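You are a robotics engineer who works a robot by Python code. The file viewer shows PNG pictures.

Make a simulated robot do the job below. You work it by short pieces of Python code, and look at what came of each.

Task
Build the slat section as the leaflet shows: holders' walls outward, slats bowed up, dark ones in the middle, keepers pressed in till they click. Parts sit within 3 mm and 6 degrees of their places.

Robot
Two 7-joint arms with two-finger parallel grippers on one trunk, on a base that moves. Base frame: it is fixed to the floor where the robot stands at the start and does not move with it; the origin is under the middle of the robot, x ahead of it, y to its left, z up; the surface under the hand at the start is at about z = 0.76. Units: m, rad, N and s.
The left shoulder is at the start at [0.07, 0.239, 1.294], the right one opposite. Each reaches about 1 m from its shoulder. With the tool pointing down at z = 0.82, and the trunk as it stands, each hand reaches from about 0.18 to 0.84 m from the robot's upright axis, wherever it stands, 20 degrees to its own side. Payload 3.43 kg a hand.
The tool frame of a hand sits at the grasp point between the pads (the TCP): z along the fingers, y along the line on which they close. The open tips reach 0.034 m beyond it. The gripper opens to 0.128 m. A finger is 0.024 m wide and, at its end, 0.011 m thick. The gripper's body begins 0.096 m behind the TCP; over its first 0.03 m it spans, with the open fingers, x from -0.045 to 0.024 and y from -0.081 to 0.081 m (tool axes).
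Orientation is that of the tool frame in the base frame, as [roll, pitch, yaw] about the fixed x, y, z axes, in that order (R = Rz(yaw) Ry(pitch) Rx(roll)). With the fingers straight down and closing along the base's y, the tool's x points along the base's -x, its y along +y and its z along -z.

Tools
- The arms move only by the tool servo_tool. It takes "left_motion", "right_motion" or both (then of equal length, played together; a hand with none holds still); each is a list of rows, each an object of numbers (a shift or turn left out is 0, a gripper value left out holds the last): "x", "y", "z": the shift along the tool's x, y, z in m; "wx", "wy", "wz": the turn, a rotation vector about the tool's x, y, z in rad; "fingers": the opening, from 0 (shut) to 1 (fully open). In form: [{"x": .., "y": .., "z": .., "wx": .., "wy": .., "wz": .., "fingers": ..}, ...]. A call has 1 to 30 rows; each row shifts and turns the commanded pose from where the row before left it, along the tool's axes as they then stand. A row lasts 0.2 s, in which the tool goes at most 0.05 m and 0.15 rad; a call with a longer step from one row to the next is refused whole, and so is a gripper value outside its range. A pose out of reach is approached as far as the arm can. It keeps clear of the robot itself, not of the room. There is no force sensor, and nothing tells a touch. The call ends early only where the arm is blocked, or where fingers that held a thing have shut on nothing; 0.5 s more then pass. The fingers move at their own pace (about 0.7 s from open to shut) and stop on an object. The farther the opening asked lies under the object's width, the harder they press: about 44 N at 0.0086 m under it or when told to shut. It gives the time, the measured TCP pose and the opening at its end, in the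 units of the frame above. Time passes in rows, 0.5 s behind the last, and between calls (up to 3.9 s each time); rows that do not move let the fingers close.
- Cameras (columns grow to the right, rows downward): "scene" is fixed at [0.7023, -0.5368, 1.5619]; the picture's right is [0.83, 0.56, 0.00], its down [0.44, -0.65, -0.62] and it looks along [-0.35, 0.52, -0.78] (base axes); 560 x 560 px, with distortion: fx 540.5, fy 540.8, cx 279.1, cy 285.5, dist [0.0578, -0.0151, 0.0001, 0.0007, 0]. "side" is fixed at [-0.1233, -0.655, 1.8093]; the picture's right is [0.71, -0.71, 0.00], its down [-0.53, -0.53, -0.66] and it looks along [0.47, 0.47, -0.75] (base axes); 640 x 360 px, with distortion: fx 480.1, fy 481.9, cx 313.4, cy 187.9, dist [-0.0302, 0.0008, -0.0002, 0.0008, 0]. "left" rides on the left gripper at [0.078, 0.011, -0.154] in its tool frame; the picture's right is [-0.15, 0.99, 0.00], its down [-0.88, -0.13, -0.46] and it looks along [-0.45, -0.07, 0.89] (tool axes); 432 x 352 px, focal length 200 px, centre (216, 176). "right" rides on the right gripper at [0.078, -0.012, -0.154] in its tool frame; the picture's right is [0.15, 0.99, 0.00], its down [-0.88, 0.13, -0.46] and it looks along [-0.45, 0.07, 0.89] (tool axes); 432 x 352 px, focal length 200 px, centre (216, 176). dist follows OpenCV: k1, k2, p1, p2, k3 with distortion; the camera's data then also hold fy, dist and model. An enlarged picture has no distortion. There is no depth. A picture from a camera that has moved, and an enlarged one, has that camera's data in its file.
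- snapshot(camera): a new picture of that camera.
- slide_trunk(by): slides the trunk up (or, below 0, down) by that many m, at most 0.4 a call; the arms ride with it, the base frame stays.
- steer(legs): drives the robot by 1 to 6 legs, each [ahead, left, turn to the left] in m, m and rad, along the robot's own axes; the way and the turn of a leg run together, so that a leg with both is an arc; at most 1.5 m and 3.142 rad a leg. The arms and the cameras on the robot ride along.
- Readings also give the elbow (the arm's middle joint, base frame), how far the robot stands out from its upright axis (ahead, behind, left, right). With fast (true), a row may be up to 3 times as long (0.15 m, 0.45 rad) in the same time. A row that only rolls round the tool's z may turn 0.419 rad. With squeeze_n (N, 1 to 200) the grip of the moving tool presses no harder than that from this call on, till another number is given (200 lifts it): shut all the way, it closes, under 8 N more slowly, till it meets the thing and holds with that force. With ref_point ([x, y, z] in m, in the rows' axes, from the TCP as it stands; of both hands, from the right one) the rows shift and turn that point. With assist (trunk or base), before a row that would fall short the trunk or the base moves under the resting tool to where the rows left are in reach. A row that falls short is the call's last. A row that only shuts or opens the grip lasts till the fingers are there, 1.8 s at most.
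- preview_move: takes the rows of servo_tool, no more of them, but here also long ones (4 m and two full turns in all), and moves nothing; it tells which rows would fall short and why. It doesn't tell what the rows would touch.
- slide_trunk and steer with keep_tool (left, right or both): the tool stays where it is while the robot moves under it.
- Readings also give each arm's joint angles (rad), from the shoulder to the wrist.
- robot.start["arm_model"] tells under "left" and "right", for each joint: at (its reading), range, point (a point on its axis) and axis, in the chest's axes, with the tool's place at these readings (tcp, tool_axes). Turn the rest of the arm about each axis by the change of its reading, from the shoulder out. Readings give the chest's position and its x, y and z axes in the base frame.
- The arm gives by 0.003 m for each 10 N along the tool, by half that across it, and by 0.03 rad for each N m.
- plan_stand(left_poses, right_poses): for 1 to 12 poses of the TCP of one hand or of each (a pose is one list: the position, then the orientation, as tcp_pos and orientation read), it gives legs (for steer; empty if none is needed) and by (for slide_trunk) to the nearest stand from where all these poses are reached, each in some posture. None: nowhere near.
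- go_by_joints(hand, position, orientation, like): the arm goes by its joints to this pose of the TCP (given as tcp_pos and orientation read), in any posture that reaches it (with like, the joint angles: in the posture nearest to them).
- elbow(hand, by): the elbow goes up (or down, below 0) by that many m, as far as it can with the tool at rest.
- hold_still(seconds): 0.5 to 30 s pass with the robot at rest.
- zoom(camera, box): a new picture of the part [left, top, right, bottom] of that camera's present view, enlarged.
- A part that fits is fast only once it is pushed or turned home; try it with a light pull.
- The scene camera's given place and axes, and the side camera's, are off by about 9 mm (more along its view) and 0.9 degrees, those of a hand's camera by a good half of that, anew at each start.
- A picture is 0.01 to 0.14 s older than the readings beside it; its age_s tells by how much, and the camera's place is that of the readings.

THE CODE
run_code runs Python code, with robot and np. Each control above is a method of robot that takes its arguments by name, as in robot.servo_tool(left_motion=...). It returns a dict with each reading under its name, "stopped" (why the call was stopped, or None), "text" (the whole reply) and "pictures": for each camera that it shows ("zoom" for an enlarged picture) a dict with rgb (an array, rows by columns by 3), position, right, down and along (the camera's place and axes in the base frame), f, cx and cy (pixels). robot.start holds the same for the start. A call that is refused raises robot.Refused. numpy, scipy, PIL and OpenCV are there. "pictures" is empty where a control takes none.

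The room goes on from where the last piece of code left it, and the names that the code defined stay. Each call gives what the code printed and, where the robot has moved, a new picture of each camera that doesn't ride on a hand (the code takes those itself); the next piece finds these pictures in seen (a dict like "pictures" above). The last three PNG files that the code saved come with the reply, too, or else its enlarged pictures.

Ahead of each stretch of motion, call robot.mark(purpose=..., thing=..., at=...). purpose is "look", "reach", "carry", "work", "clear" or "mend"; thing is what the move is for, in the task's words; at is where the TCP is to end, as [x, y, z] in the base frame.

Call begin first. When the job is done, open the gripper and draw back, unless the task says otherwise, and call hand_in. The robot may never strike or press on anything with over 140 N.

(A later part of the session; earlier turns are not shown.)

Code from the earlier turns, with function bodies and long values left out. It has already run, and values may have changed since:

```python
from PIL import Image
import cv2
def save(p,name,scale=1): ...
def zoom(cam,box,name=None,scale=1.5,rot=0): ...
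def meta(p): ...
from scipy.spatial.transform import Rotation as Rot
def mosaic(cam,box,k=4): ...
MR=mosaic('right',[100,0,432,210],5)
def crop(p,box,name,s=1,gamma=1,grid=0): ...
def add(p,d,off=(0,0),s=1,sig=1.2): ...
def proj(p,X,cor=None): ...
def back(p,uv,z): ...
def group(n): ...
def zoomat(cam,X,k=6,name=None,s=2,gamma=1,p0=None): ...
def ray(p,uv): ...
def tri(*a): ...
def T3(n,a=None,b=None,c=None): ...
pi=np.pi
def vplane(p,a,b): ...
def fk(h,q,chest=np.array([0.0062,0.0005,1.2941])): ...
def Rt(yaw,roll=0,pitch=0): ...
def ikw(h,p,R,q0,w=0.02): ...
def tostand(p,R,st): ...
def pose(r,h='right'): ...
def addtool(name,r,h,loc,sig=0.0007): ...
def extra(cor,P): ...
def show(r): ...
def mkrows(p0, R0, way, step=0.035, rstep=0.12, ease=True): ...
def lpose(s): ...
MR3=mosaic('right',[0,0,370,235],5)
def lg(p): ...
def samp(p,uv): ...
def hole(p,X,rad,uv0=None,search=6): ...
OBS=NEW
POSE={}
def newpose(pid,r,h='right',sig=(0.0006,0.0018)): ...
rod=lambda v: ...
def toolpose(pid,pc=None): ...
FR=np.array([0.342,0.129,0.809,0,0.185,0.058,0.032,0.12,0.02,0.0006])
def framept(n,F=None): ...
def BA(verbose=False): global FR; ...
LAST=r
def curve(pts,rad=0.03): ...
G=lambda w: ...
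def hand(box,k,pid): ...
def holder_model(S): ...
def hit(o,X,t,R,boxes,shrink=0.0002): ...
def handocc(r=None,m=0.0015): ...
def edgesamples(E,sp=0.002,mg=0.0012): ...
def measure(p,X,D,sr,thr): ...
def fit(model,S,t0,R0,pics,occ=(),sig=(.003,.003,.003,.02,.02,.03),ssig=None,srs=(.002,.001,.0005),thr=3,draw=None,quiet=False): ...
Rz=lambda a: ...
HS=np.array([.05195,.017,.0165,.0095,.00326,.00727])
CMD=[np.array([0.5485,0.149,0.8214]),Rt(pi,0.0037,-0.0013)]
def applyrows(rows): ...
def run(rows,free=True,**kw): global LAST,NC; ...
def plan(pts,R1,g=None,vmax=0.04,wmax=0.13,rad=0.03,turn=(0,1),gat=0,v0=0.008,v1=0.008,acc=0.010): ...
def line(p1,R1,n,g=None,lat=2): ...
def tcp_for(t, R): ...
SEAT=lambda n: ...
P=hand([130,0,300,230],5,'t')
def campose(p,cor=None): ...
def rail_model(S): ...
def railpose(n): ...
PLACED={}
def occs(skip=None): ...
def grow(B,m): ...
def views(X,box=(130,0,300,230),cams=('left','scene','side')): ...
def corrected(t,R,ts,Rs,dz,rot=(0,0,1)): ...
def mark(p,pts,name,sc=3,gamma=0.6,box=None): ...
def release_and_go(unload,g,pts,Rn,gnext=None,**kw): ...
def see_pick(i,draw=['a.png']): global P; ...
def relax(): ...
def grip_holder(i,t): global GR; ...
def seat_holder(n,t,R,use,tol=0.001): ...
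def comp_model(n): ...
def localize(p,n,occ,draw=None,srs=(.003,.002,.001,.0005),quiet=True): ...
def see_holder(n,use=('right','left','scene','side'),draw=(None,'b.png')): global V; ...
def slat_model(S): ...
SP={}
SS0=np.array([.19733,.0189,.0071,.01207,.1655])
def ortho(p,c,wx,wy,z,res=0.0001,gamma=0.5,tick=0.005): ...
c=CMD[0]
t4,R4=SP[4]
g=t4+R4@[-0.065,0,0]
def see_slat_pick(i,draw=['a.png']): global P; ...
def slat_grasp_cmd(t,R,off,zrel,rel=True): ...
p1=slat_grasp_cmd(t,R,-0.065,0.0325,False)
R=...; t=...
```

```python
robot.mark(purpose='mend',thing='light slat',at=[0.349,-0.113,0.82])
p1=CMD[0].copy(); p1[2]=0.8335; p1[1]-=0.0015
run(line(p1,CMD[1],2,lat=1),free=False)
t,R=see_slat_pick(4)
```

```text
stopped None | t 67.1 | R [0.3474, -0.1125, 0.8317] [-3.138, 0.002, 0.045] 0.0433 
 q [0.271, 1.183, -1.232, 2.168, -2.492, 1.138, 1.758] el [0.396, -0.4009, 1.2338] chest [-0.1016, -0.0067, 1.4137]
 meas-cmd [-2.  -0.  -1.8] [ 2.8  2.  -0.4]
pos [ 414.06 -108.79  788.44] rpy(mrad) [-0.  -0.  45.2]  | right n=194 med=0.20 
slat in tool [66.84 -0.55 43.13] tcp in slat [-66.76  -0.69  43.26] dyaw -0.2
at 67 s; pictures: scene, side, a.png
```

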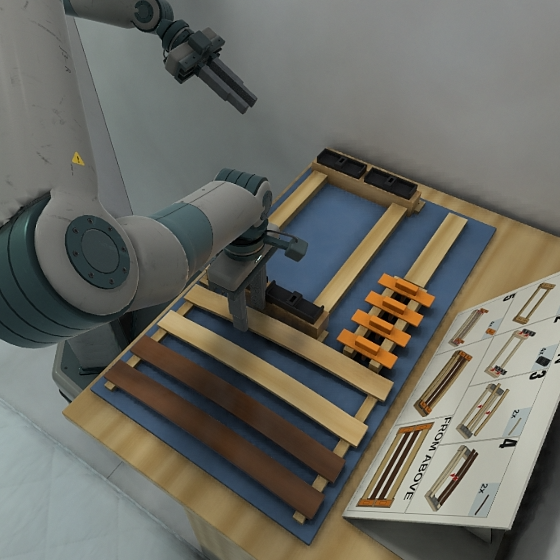

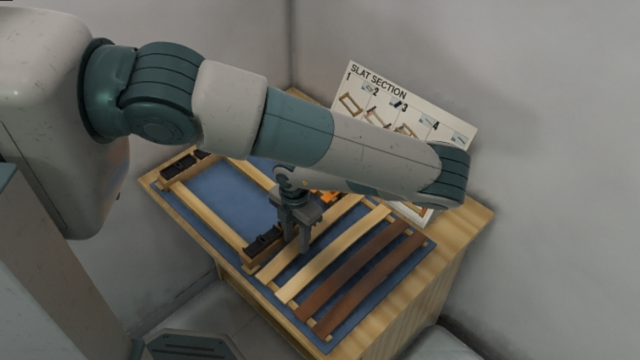

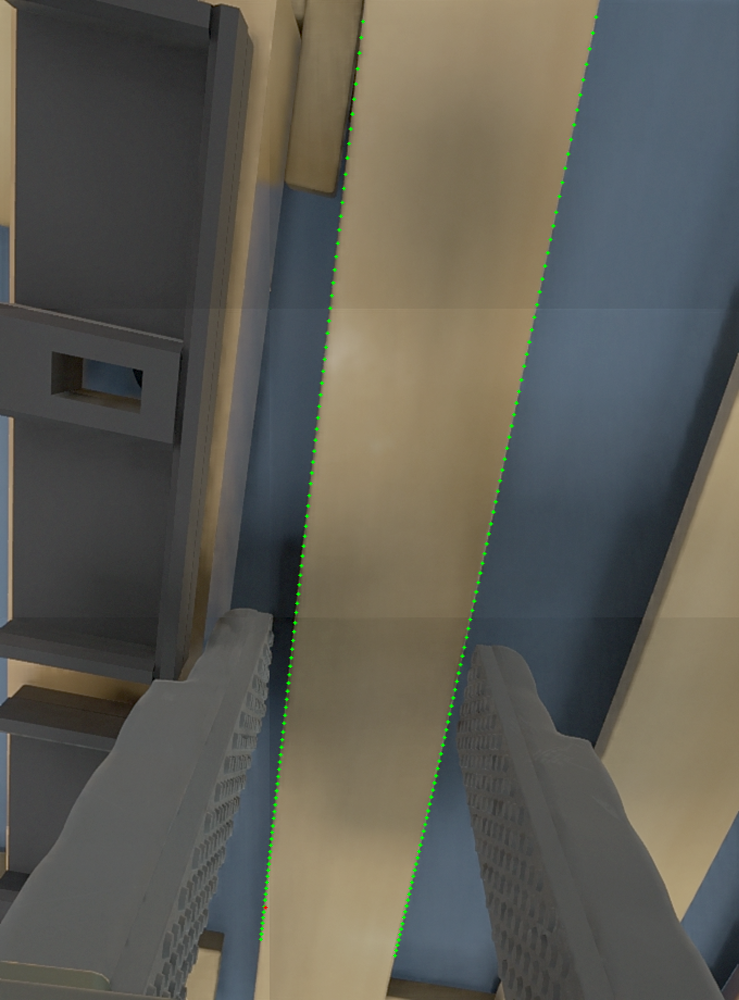

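```python
def camintool(p,t,R):
    Rc=np.array([p['right'],p['down'],p['along']]).T
    return np.round(R.T@(p['position']-t)*1000,2),np.round(Rot.from_matrix(R.T@Rc).as_rotvec()*1000,1)
print(camintool(MR,*POSE['r0'][:2])); print(camintool(MR3,*POSE['r1'][:2])); print(camintool(P,*pose(LAST)))
r_=robot.snapshot(camera='right'); print(r_['text']); print(camintool(r_['pictures']['right'],*pose(LAST)), r_['pictures']['right']['age_s'])
for o in OBS:
    if o[0].get('pid')=='r2': print(camintool(o[0],*POSE['r2'][:2])); break
```

```text
(array([  77.8 ,  -10.82, -153.92]), array([-387.8, -338.3, 1396.3]))
(array([  76.89,  -10.62, -154.29]), array([-391.8, -334.4, 1393.5]))
(array([  77.72,  -12.96, -156.21]), array([-389.7, -335.8, 1395.7]))
taken
(array([  77.72,  -12.96, -156.21]), array([-389.7, -335.8, 1395.7])) 0.027
(array([  77.82,  -11.93, -155.03]), array([-391.2, -335.8, 1395.1]))
at 67 s; pictures: none, as the robot has not moved
```

```python
CT=(np.array([0.0778,-0.0118,-0.1543]),rod(np.array([-390.1,-336.1,1395.1])/1000))
def settool(p,t,R):
    Rc=R@CT[1]; p.update(position=t+R@CT[0],right=Rc[:,0],down=Rc[:,1],along=Rc[:,2]); p.pop('_R',None); p.pop('_loc',None); p.pop('pid',None); return p
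def hand(box,k,pid=None): return settool(mosaic('right',box,k),*pose(LAST))
t_,R_=np.array([0.2825,0.3145,0.8488]),Rot.from_euler('xyz',[3.136,0.002,0.006]).as_matrix()
pv_=settool(dict(V['right']),t_,R_)
th_,Rh_,_=fit(holder_model,HS,*SEAT('B2'),[pv_],[handocc({'right_tcp_pos':t_,'right_orientation':[3.136,0.002,0.006],'right_grip_width':0.0332})],sig=(.002,.002,.001,.003,.003,.005),srs=(.003,.0015,.001,.0005))
YC=(R_.T@(th_-t_))[1]; print('finger centre',R_.T@(th_-t_)*1000)
t,R=see_slat_pick(4,None)
robot.mark(purpose='reach',thing='light slat',at=[0.349,-0.113,0.82])
p1=CMD[0].copy(); p1[2]=0.8205; p1[1]-=0.0004
run(line(p1,CMD[1],3,lat=1),free=False)
t,R=see_slat_pick(4)
if LAST['right_tcp_pos'][2]<0.823:
    run([{'fingers':0.0}],free=False); t,R=see_slat_pick(4)
    VS=[zoomat(c,t+R@[a,0,0],6) for c in('scene','side') for a in(-.17,.17)]
    Image.fromarray(np.hstack([VS[0]['rgb'],VS[1]['rgb']])).save('b.png'); Image.fromarray(np.hstack([VS[2]['rgb'],VS[3]['rgb']])).save('c.png')
```

```text
pos [284.99 315.17 826.45] rpy(mrad) [    0.1     3.8 -3137. ]  | right n=150 med=0.25 
finger centre [ 2.53571059 -0.78246912 22.33896049]
pos [ 414.07 -109.93  786.81] rpy(mrad) [ 0.1 -0.2 45.8]  | right n=200 med=0.20 
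slat in tool [66.81  0.59 44.75] tcp in slat [-66.71   0.48  44.9 ] dyaw -0.8
stopped None | t 68.3 | R [0.3484, -0.1123, 0.8191] [-3.136, 0.002, 0.045] 0.0433 
 q [0.26, 1.164, -1.234, 2.131, -2.505, 1.117, 1.749] el [0.397, -0.403, 1.2283] chest [-0.1011, -0.0068, 1.4138]
 meas-cmd [-1.   0.6 -1.4] [ 4.8  2.1 -0.4]
pos [ 414.08 -109.49  787.78] rpy(mrad) [-0.  -0.3 45.4]  | right n=183 med=0.19 
slat in tool [65.8   0.32 31.19] tcp in slat [-65.73   0.17  31.34] dyaw -0.4
stopped None | t 69.4 | R [0.3486, -0.1128, 0.819] [-3.136, 0.002, 0.045] 0.0374 
 q [0.258, 1.164, -1.234, 2.131, -2.505, 1.115, 1.747] el [0.3926, -0.3999, 1.2261] chest [-0.1001, -0.0075, 1.4141]
 meas-cmd [-0.8  0.1 -1.5] [ 4.8  2.1 -0.4]
pos [ 414.08 -109.23  787.84] rpy(mrad) [ 0.  -0.3 40.6]  | right n=159 med=0.18 
slat in tool [65.64 -0.45 31.03] tcp in slat [-65.56  -0.91  31.17] dyaw 4.4
at 69 s; pictures: scene, side, a.png, b.png, c.png
```

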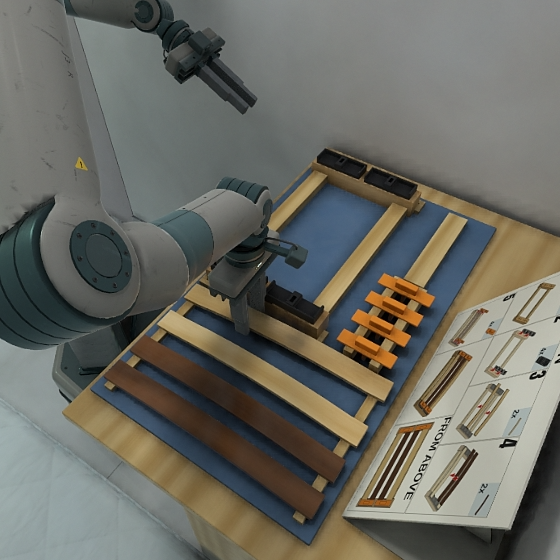

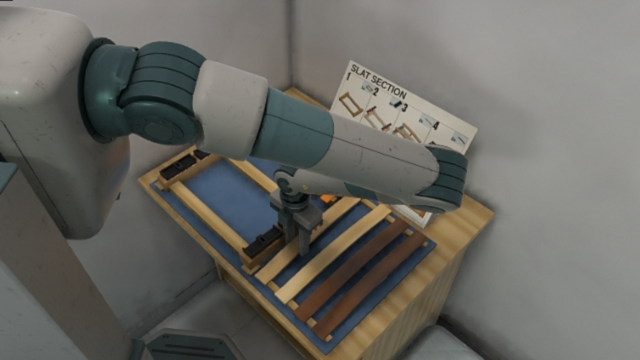

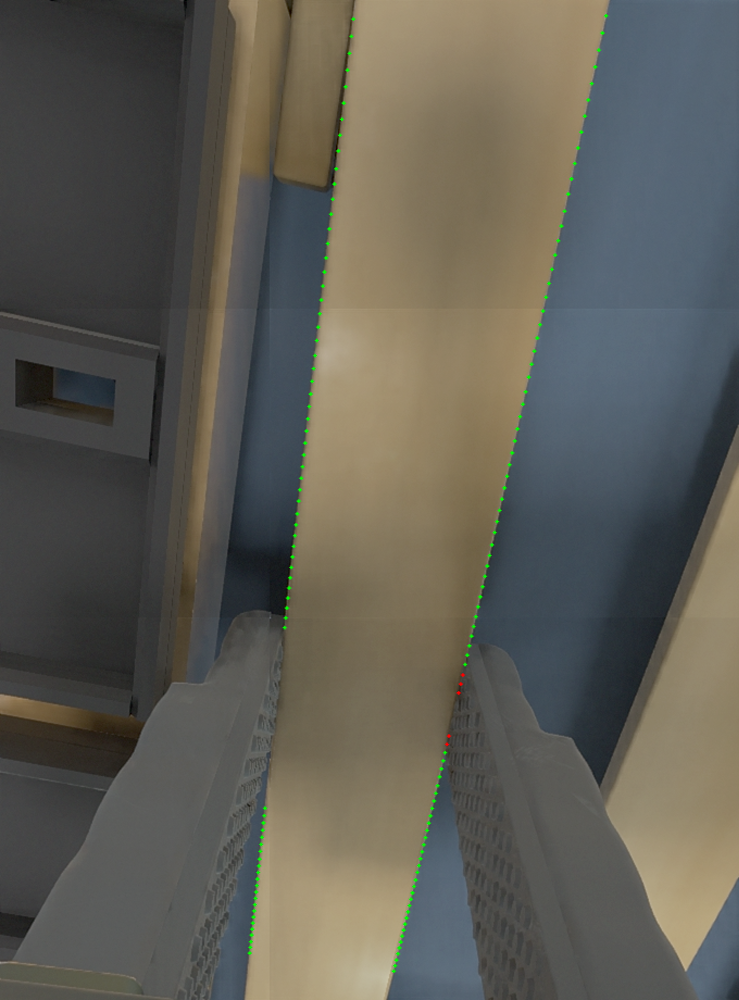

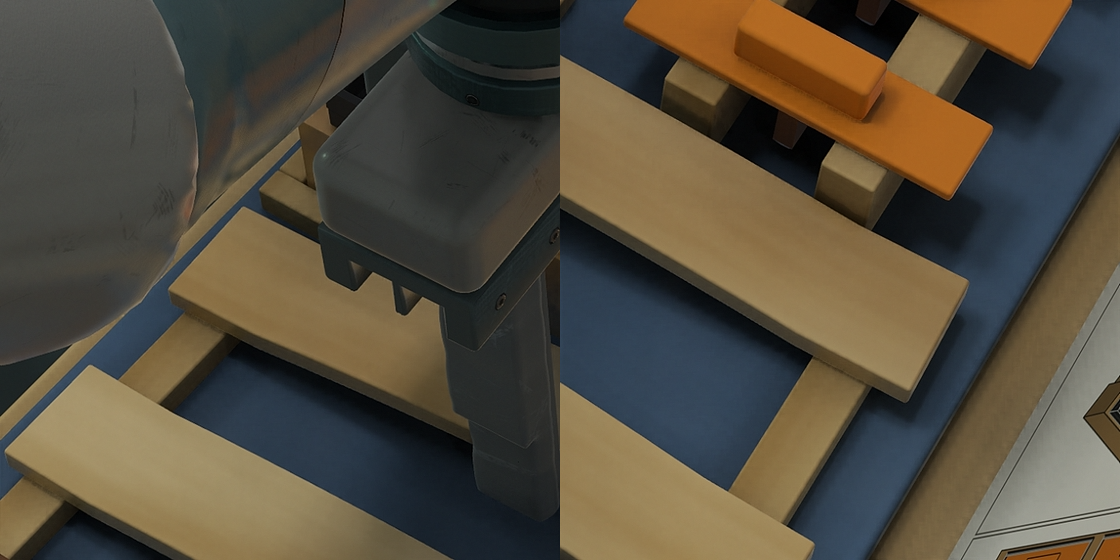

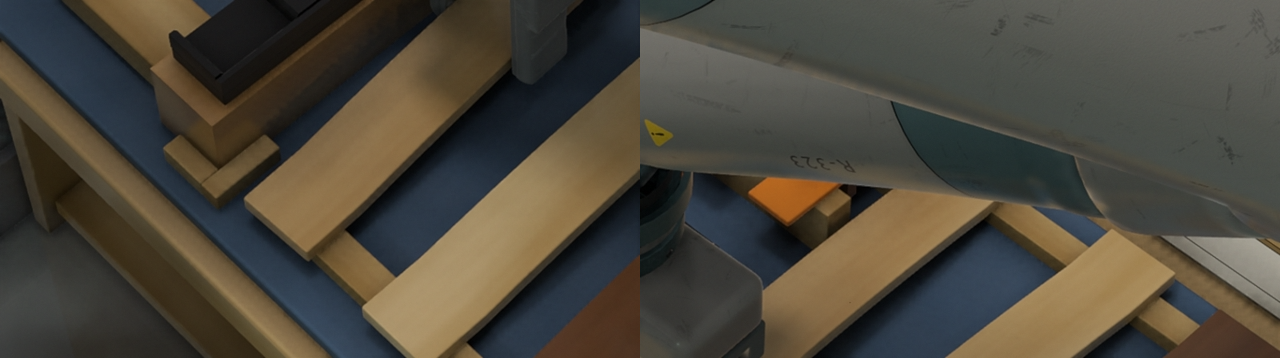

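```python
tt,RR=pose(LAST); GR=(RR.T@(t-tt),RR.T@R)
def SSEAT(k,sgn=1): return np.array([FR[0],FR[1],0.8237])+Rz(FR[3])@[[-.086,-.03,.03,.086][k],0,0],Rz(FR[3]+sgn*pi/2)
pt,Rr=tcp_for(*SSEAT(3)); print(pt)
robot.mark(purpose='carry',thing='light slat',at=pt.tolist())
c=CMD[0]
run(plan([[c[0],c[1]-0.003,0.855]],CMD[1],v0=0.004))
tt,RR=pose(LAST); t,R=tt+RR@GR[0],RR@GR[1]
VS=[zoomat(c,t+R@[a,0,0],6) for c,a in(('scene',.17),('side',-.17))]
print(t*1000)
t,R,_=fit(slat_model,SS0,t,R,VS,[handocc(m=.004)],sig=(.002,.002,.002,.01,.02,.01),srs=(.003,.002,.001,.0005),draw=['a.png','b.png'])
```

```text
[0.42909854 0.06365395 0.8548749 ]
stopped None | t 70.5 | R [0.3478, -0.1165, 0.8531] [-3.135, 0.005, 0.044] 0.0374 
 q [0.3, 1.227, -1.244, 2.227, -2.468, 1.15, 1.772] el [0.3976, -0.4132, 1.2518] chest [-0.1012, -0.0067, 1.4124]
 meas-cmd [-1.6 -0.6 -1.9] [ 5.7  5.1 -1.4]
[ 413.18878744 -112.96527023  821.74811743]
pos [ 412.82 -113.13  821.87] rpy(mrad) [ 2.9  8.8 44.3]  | scene n=208 med=0.13 | side n=237 med=0.09
at 70 s; pictures: scene, side, a.png, b.png
```

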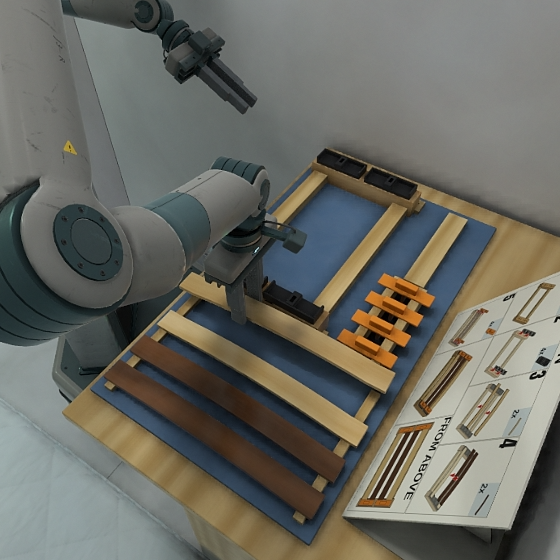

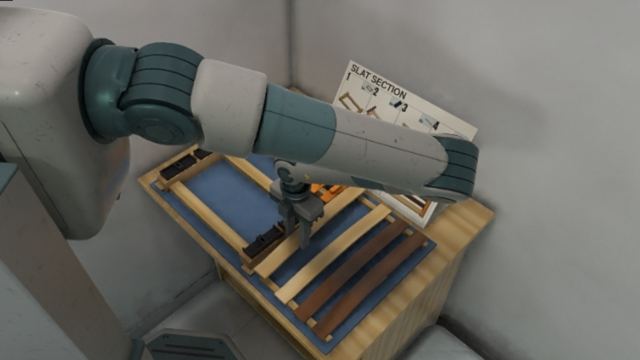

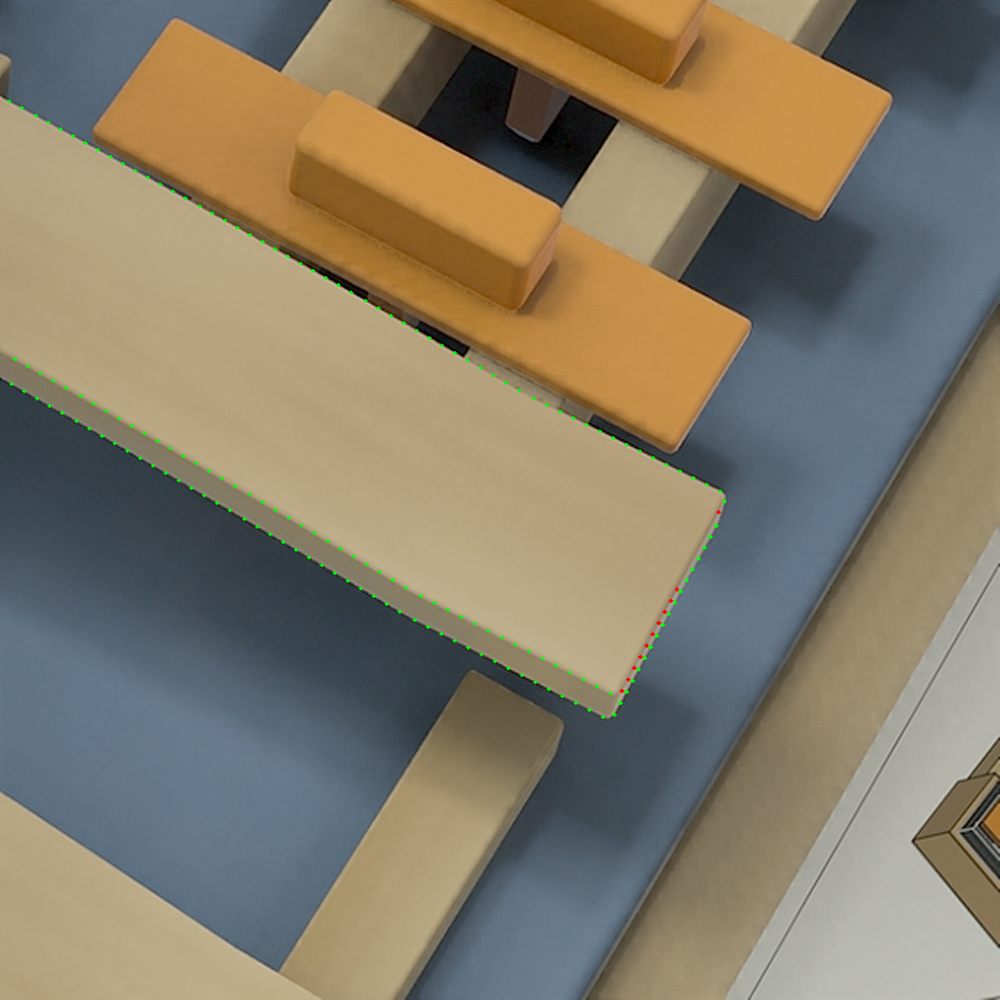

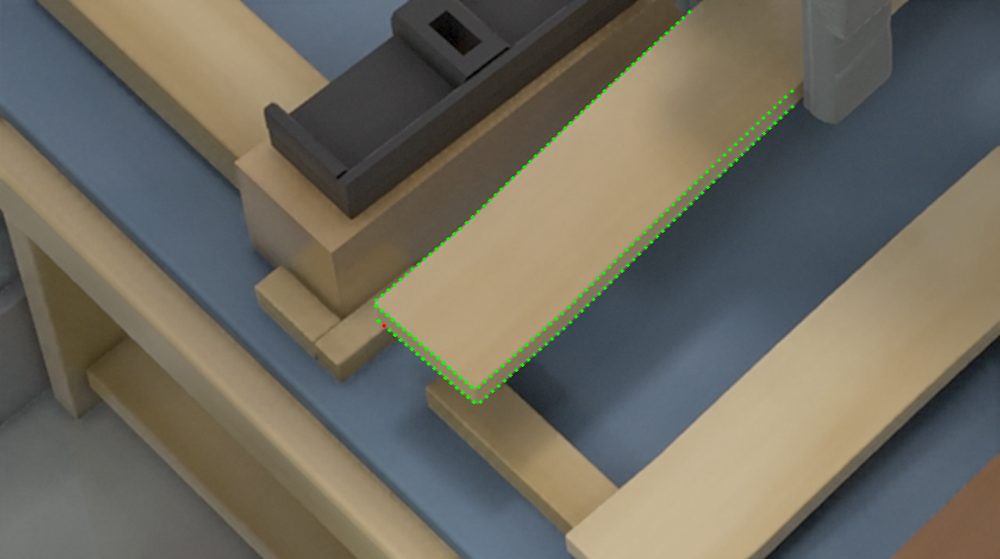

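```python
tt,RR=pose(LAST); GR=(RR.T@(t-tt),RR.T@R)
pt,Rr=tcp_for(*SSEAT(3)); c=CMD[0]
rows=plan([[c[0],c[1],0.893],[pt[0],pt[1],0.893],pt+[0,0,0.018]],Rr,turn=(0.1,0.92),rad=0.025,v1=0.003,acc=0.008,wmax=0.12)
pv=robot.preview_move(right_motion=rows[:30])['text']; print(len(rows),pv)
SL={}
def slatocc(t,R,m=.003): return (t,R,np.array([((-.1975-m,-.019-m,-.008-m),(.1975+m,.019+m,.002+m)),((-.15,-.019-m,0),(.15,.019+m,.012+m))]))
def see_slat(k,sgn,use,draw=True):
    global V
    tt,RR=pose(LAST); t,R=tt+RR@GR[0],RR@GR[1]; ts,Rs=SSEAT(k,sgn); V=[]
    oth=[slatocc(*v,m=.001) for v in SL.values()]
    for c,n in use:
        y=framept(n+'2')[1]; p=zoomat(c,[ts[0],y+0.012*np.sign(FR[1]-y),0.822],6)
        print(c,n,np.round(localize(p,n,[handocc(m=.003),slatocc(t,R)]+oth)*1000,1),end=' '); V.append(p)
    print()
    t,R,_=fit(slat_model,SS0,t,R,V,[handocc(m=.004)]+[(*SEAT(n),holder_model(HS)[0]) for n in PLACED]+oth,sig=(.002,.002,.002,.02,.01,.01),srs=(.003,.002,.001,.0005),draw=['v%d.png'%i for i in range(len(V))])
    ims=[np.array(Image.open('v%d.png'%i)) for i in range(len(V))]; ims=[cv2.resize(i,(int(i.shape[1]*600/i.shape[0]),600),interpolation=cv2.INTER_AREA) for i in ims]; ims=[i[:,max(0,i.shape[1]//2-380):i.shape[1]//2+380] for i in ims]
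    import os
    for i in range(len(V)): os.remove('v%d.png'%i)
    for j,nm in enumerate('abc'):
        if ims[2*j:2*j+2]: Image.fromarray(np.hstack(ims[2*j:2*j+2])).save(nm+'.png')
    print('ERR',np.round((t-ts)*1000,2),np.round(Rot.from_matrix(R@Rs.T).as_rotvec()*1000,1),'ends',[np.round((t-ts+(R-Rs)@[a*sgn,0,0])*1000,1) for a in(-.197,.197)]); return t,R
if pv.startswith('every'):
    run(rows); t,R=see_slat(3,1,[('scene','A'),('scene','B'),('left','A'),('left','B'),('side','A')])
```

```text
17 every row is in reach
stopped None | t 74.4 | R [0.4271, 0.0641, 0.8724] [3.14, -0.004, 1.568] 0.0374 
 q [0.763, 0.901, -1.386, 1.948, -2.208, 1.33, 0.201] el [0.4637, -0.2594, 1.2048] chest [-0.0999, -0.0063, 1.4136]
 meas-cmd [-1.5  0.3  0. ] [ 0.2 -5.3 -2.1]
scene A [ 0.2 -0.2  0. ] scene B [-0.1  0.1  0. ] left A [-0.1 -0.2 -0.5] left B [-0.  -0.6 -0.8] side A [ 0.7 -0.1  0. ] 
pos [428.21 130.93 840.51] rpy(mrad) [ -11.5   -6.8 1563.1]  | scene n=231 med=0.19 | scene n=44 med=0.26 | left n=167 med=0.20 | left n=215 med=0.20 | side n=234 med=0.12 
ERR [-0.    1.71 16.81] [  6.8 -11.5  -7.3] ends [array([-1.4,  1.7, 15.5]), array([ 1.4,  1.7, 18.2])]
at 74 s; pictures: scene, side, a.png, b.png, c.png
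```

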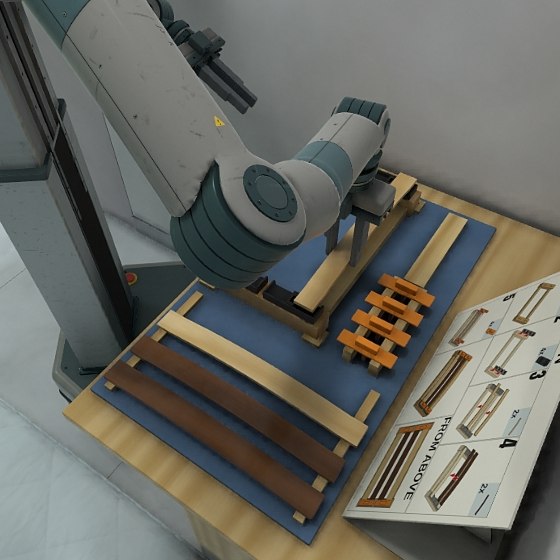

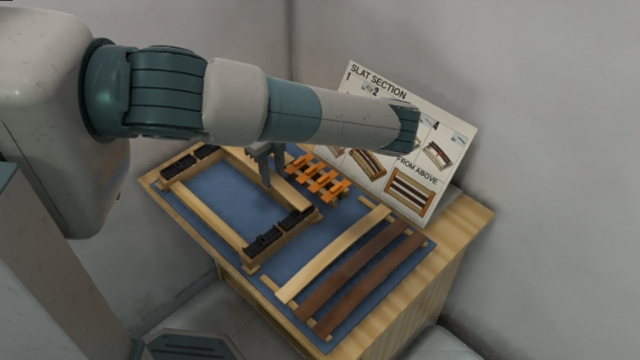

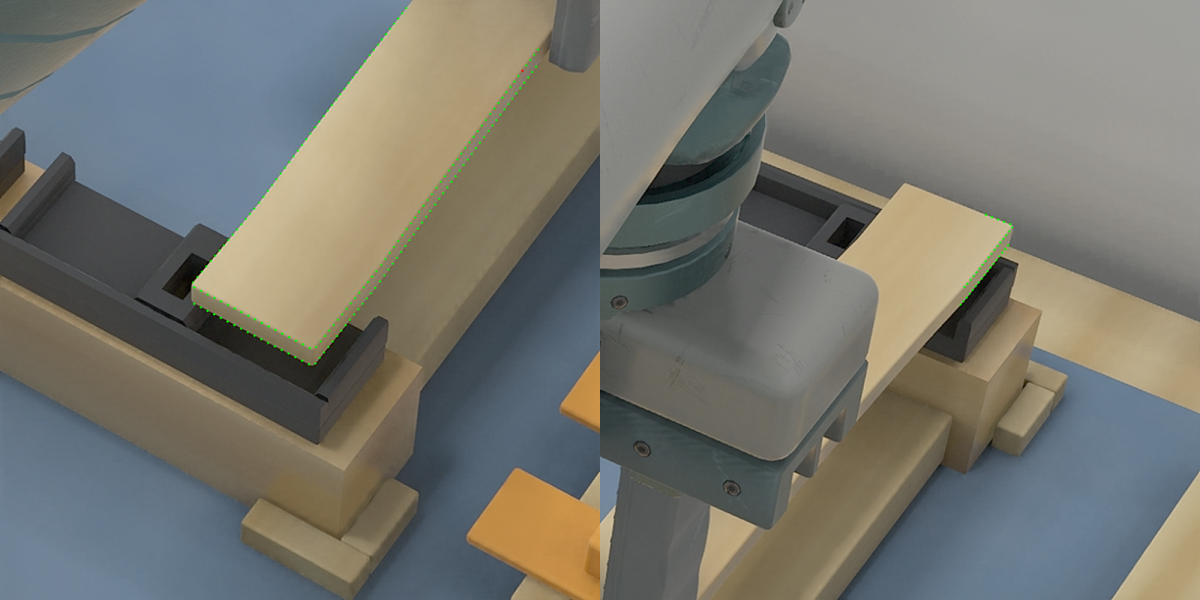

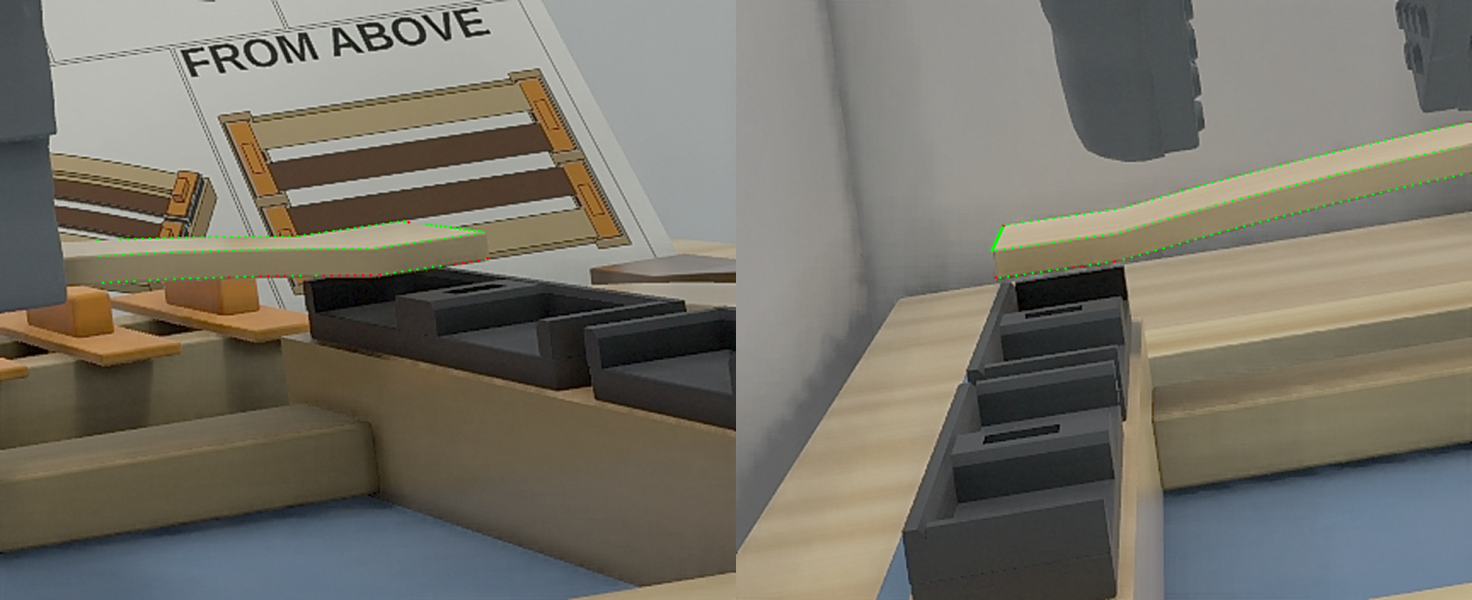

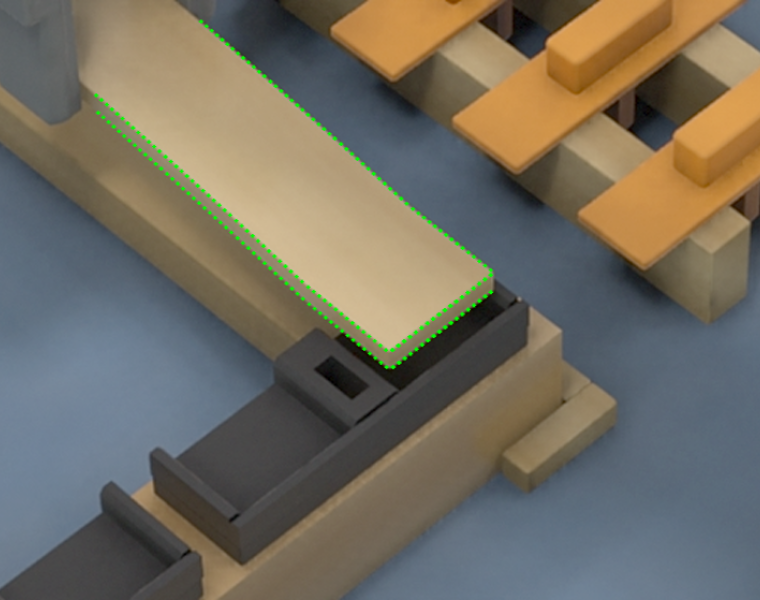

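```python
def corr2(t,R,ts,Rs,dz,gain=0.65,rot=(1,1,1)):
    p1,R1=corrected(t,R,ts,Rs,dz,rot=np.array(rot)); p1[:2]=CMD[0][:2]+gain*(p1-CMD[0])[:2]
    return p1,corrected(t,R,ts,Rs,dz,rot=gain*np.array(rot))[1]
p1,R1_=corr2(t,R,*SSEAT(3),0.0115); p1[0]-=0.0004
run(line(p1,R1_,2,lat=1),free=False)
U3=[('scene','A'),('scene','B'),('left','A'),('left','B'),('side','A')]
t,R=see_slat(3,1,U3)
```

```text
stopped None | t 75.4 | R [0.4275, 0.0635, 0.8669] [-3.13, -0.002, 1.576] 0.0374 
 q [0.775, 0.901, -1.41, 1.93, -2.192, 1.306, 0.185] el [0.4669, -0.2581, 1.21] chest [-0.1001, -0.006, 1.4145]
 meas-cmd [-1.   0.6 -0.6] [2.6 1.2 1.5]
scene A [ 0.2 -0.2  0. ] scene B [-0.  0.  0.] left A [-0.2 -0.2 -0.5] left B [ 0.  -0.6 -0.8] side A [ 0.7 -0.1  0. ] 
pos [427.45 129.6  835.55] rpy(mrad) [  -0.5   -6.7 1572. ]  | scene n=234 med=0.33 | scene n=20 med=0.15 | left n=182 med=0.20 | left n=210 med=0.17 | side n=234 med=0.14 
ERR [-0.77  0.39 11.85] [ 6.7 -0.5  1.6] ends [array([-0.5,  0.4, 10.5]), array([-1.1,  0.4, 13.2])]
at 75 s; pictures: scene, side, a.png, b.png, c.png
```

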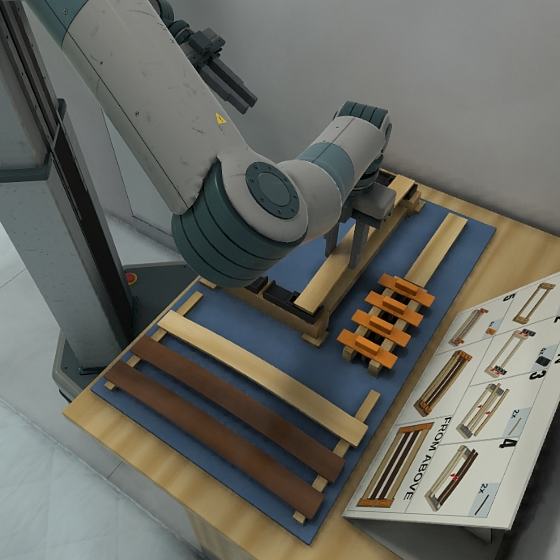

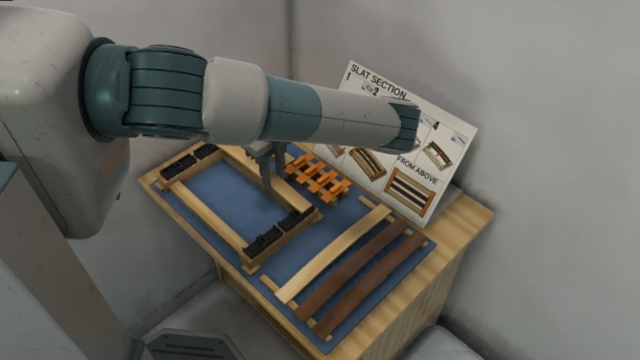

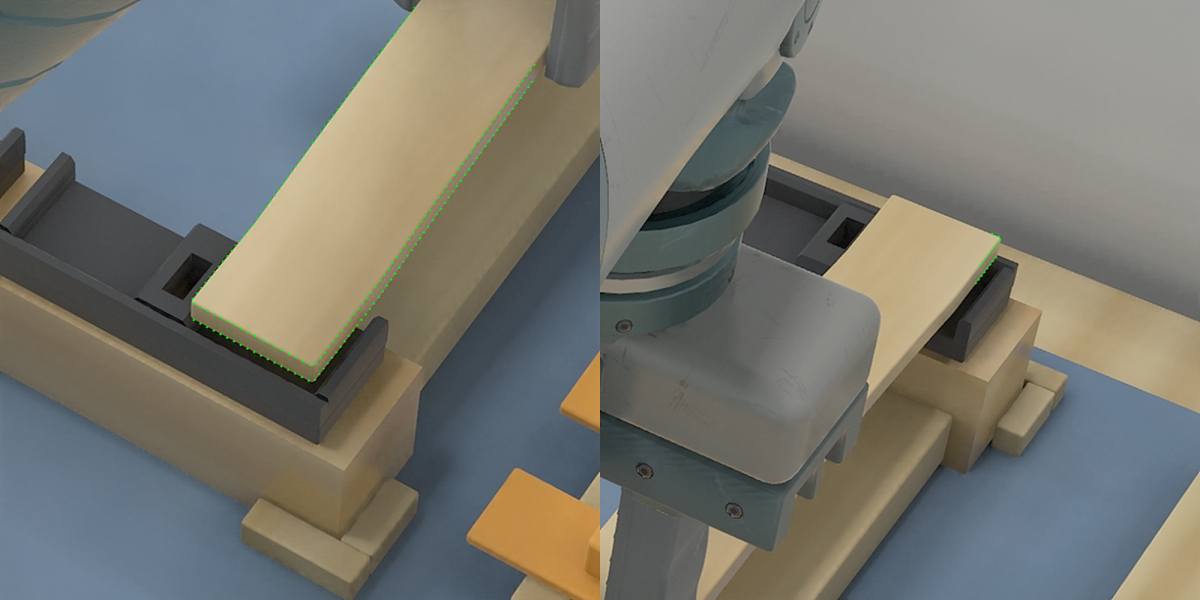

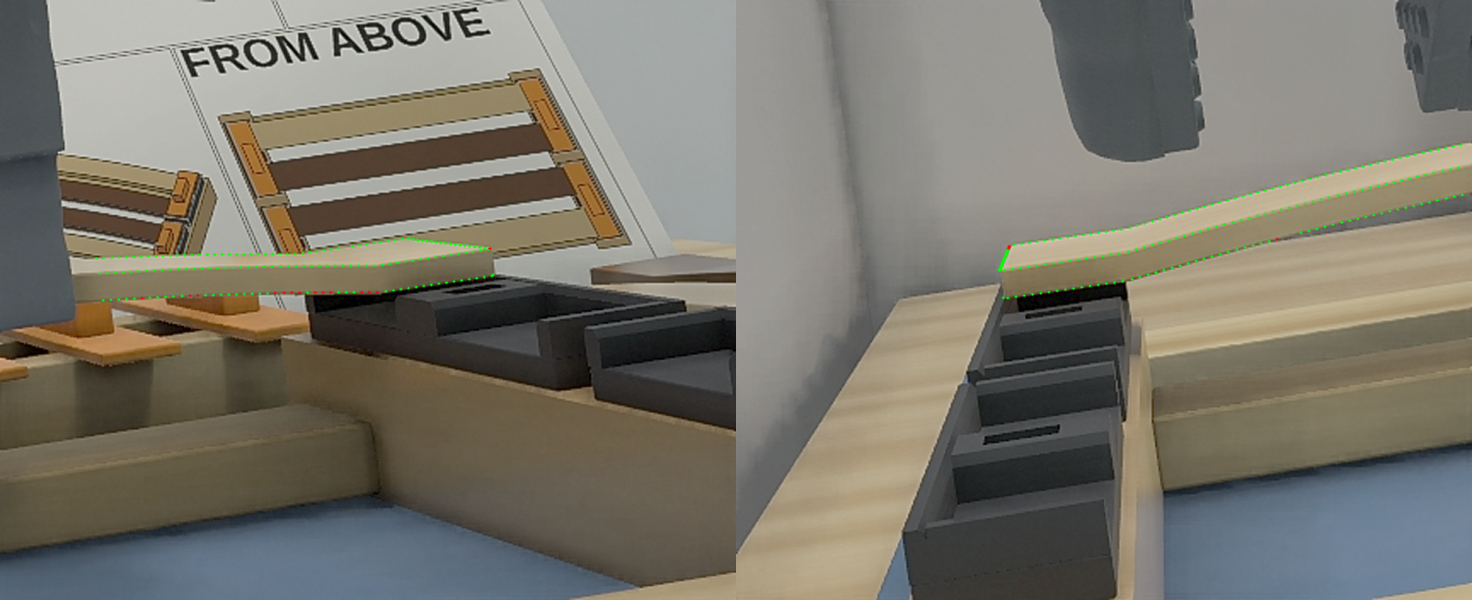

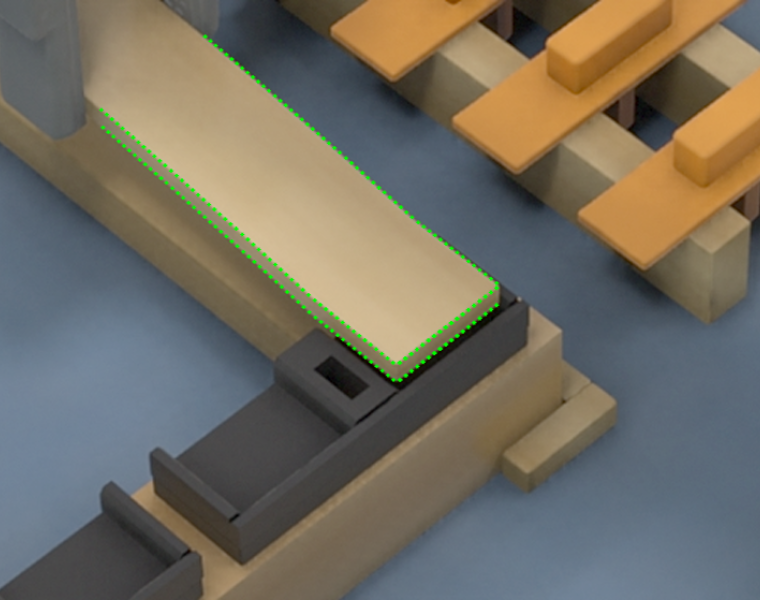

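```python
p1,R1_=corr2(t,R,*SSEAT(3),-0.001,gain=0.6)
run(line(p1,R1_,5,lat=5),free=False)
t,R=see_slat(3,1,U3)
```

```text
stopped None | t 76.7 | R [0.4293, 0.0638, 0.8572] [-3.131, 0.001, 1.575] 0.0374 
 q [0.764, 0.887, -1.414, 1.902, -2.203, 1.295, 0.178] el [0.4646, -0.2566, 1.2047] chest [-0.1004, -0.006, 1.4145]
 meas-cmd [0.4 1.  2.1] [ 3.6 -0.1  1.4]
scene A [ 0.2 -0.2  0. ] scene B [0.1 0.  0. ] left A [-0.2 -0.2 -0.5] left B [-0.2 -0.5 -0.7] side A [ 0.7 -0.1  0. ] 
pos [428.23 129.91 824.67] rpy(mrad) [  -3.2    0.6 1570.8]  | scene n=184 med=0.33 | scene n=9 med=0.24 | left n=147 med=0.23 | left n=173 med=0.41 | side n=195 med=0.15 
ERR [0.01 0.69 0.97] [-0.6 -3.2  0.4] ends [array([0.1, 0.7, 1.1]), array([-0.1,  0.7,  0.9])]
at 77 s; pictures: scene, side, a.png, b.png, c.png
```

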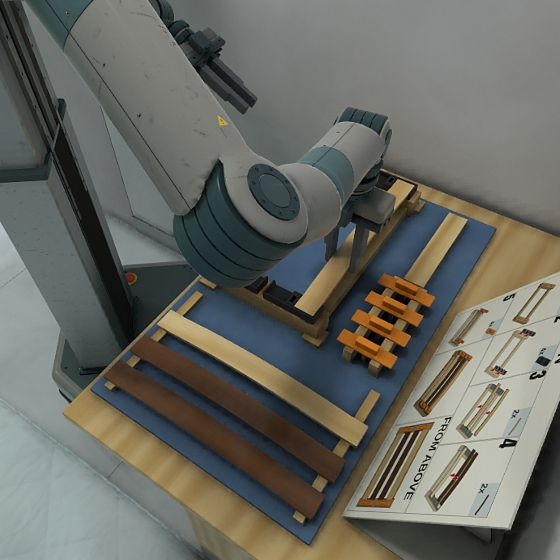

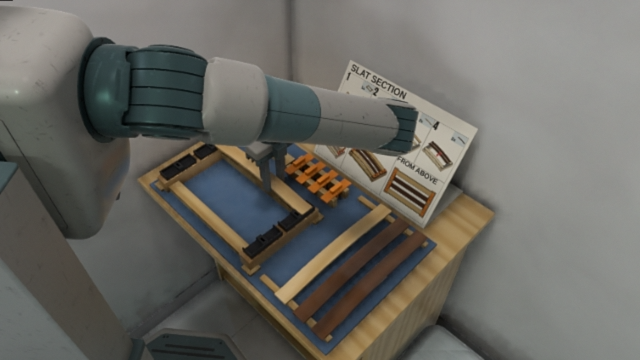

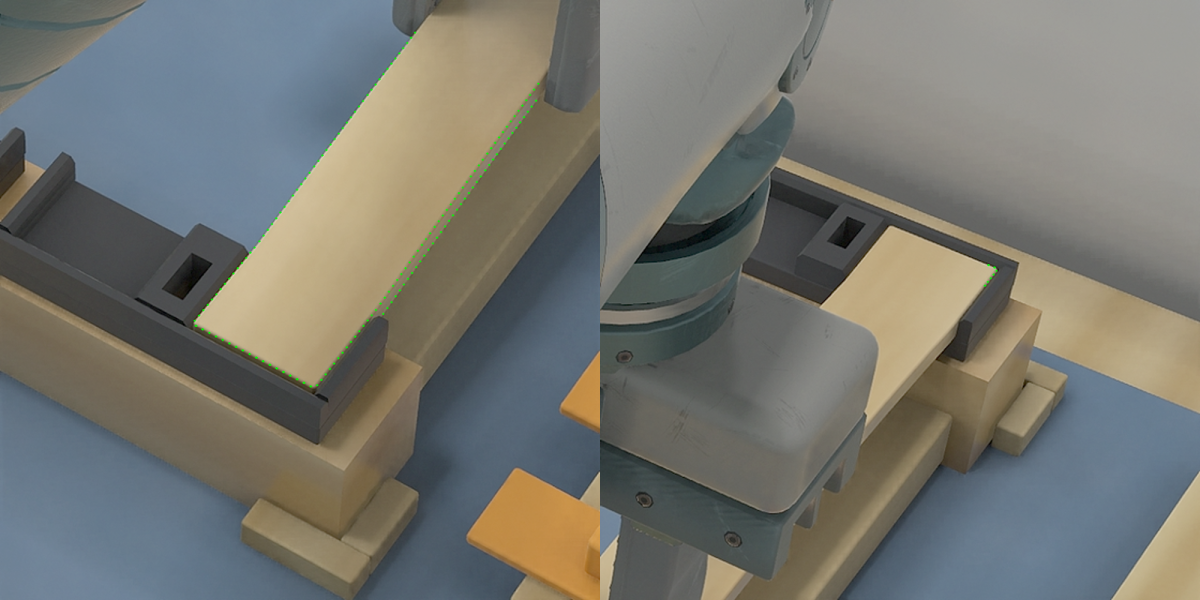

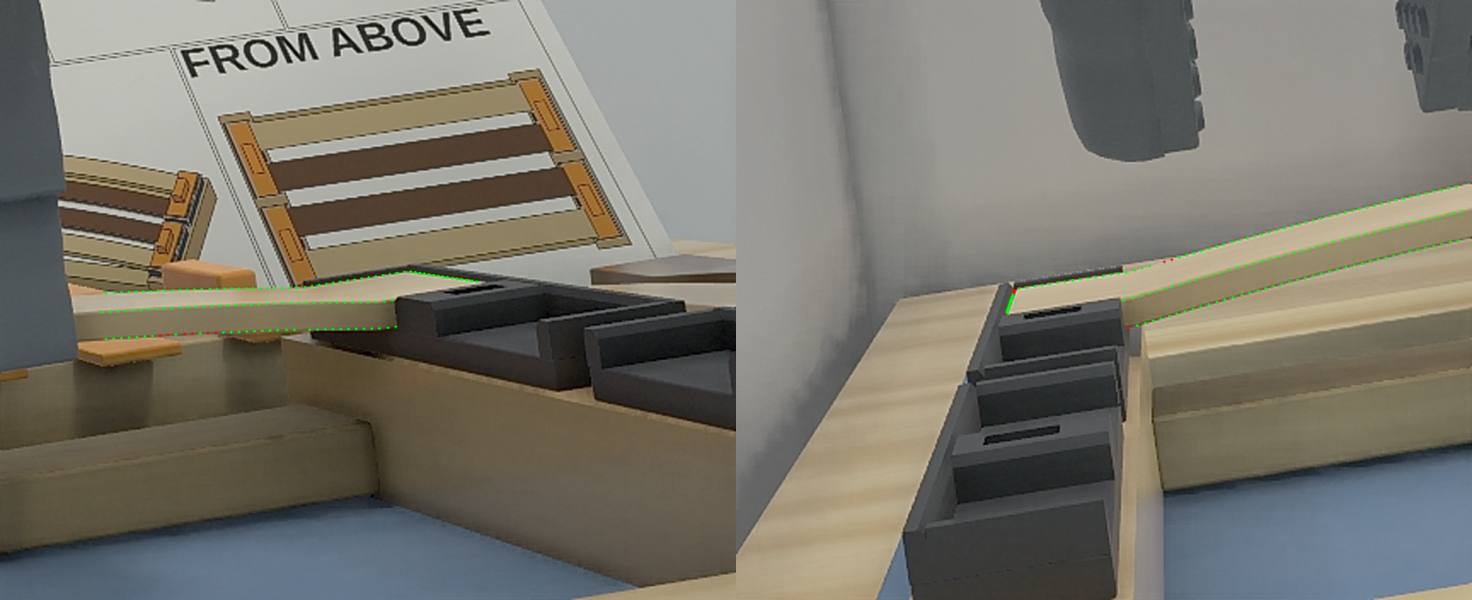

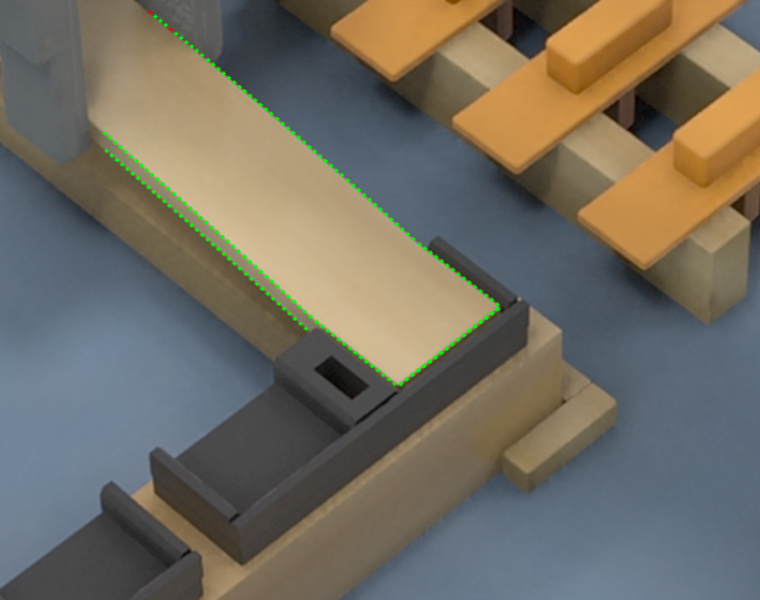

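```python
SL[3]=(t,R)
def SSEAT(k,sgn=1): return np.array([FR[0],FR[1]+0.0002,0.8247])+Rz(FR[3])@[[-.086,-.03,.03,.086][k],0,0],Rz(FR[3]+sgn*pi/2)
c=CMD[0]; g=SP[3][0]
release_and_go(0,G(0.052),[[c[0],c[1],0.895],[g[0],g[1],0.885],[g[0],g[1],0.842]],Rt(0.0),old='light slat',new='light slat',rad=0.018,v1=0.004,acc=0.008,turn=(0.1,0.9),wmax=0.145)
t,R=see_slat_pick(3)
```

```text
stopped None | t 77.2 | R [0.4295, 0.0639, 0.8552] [-3.131, 0.001, 1.575] 0.0524 
 q [0.763, 0.885, -1.415, 1.899, -2.206, 1.293, 0.178] el [0.4624, -0.2528, 1.2032] chest [-0.1, -0.0057, 1.4144]
 meas-cmd [0.6 1.1 0.1] [ 3.6 -0.1  1.4]
16 rows
stopped None | t 80.9 | R [0.4145, -0.1901, 0.8402] [-3.14, 0.003, 0.001] 0.0524 
 q [0.321, 1.372, -1.297, 2.053, -2.342, 0.887, 1.621] el [0.3996, -0.4362, 1.3052] chest [-0.1006, -0.0064, 1.4141]
 meas-cmd [ 0.1 -0.6 -1.8] [1.6 3.  1. ]
pos [ 414.41 -189.4   787.36] rpy(mrad) [-0.1 -0.4 -0. ]  | right n=203 med=0.11 
slat in tool [ 0.07 -0.62 52.84] tcp in slat [ 0.11 -0.7  52.84] dyaw 1.0
at 81 s; pictures: scene, side, a.png
```

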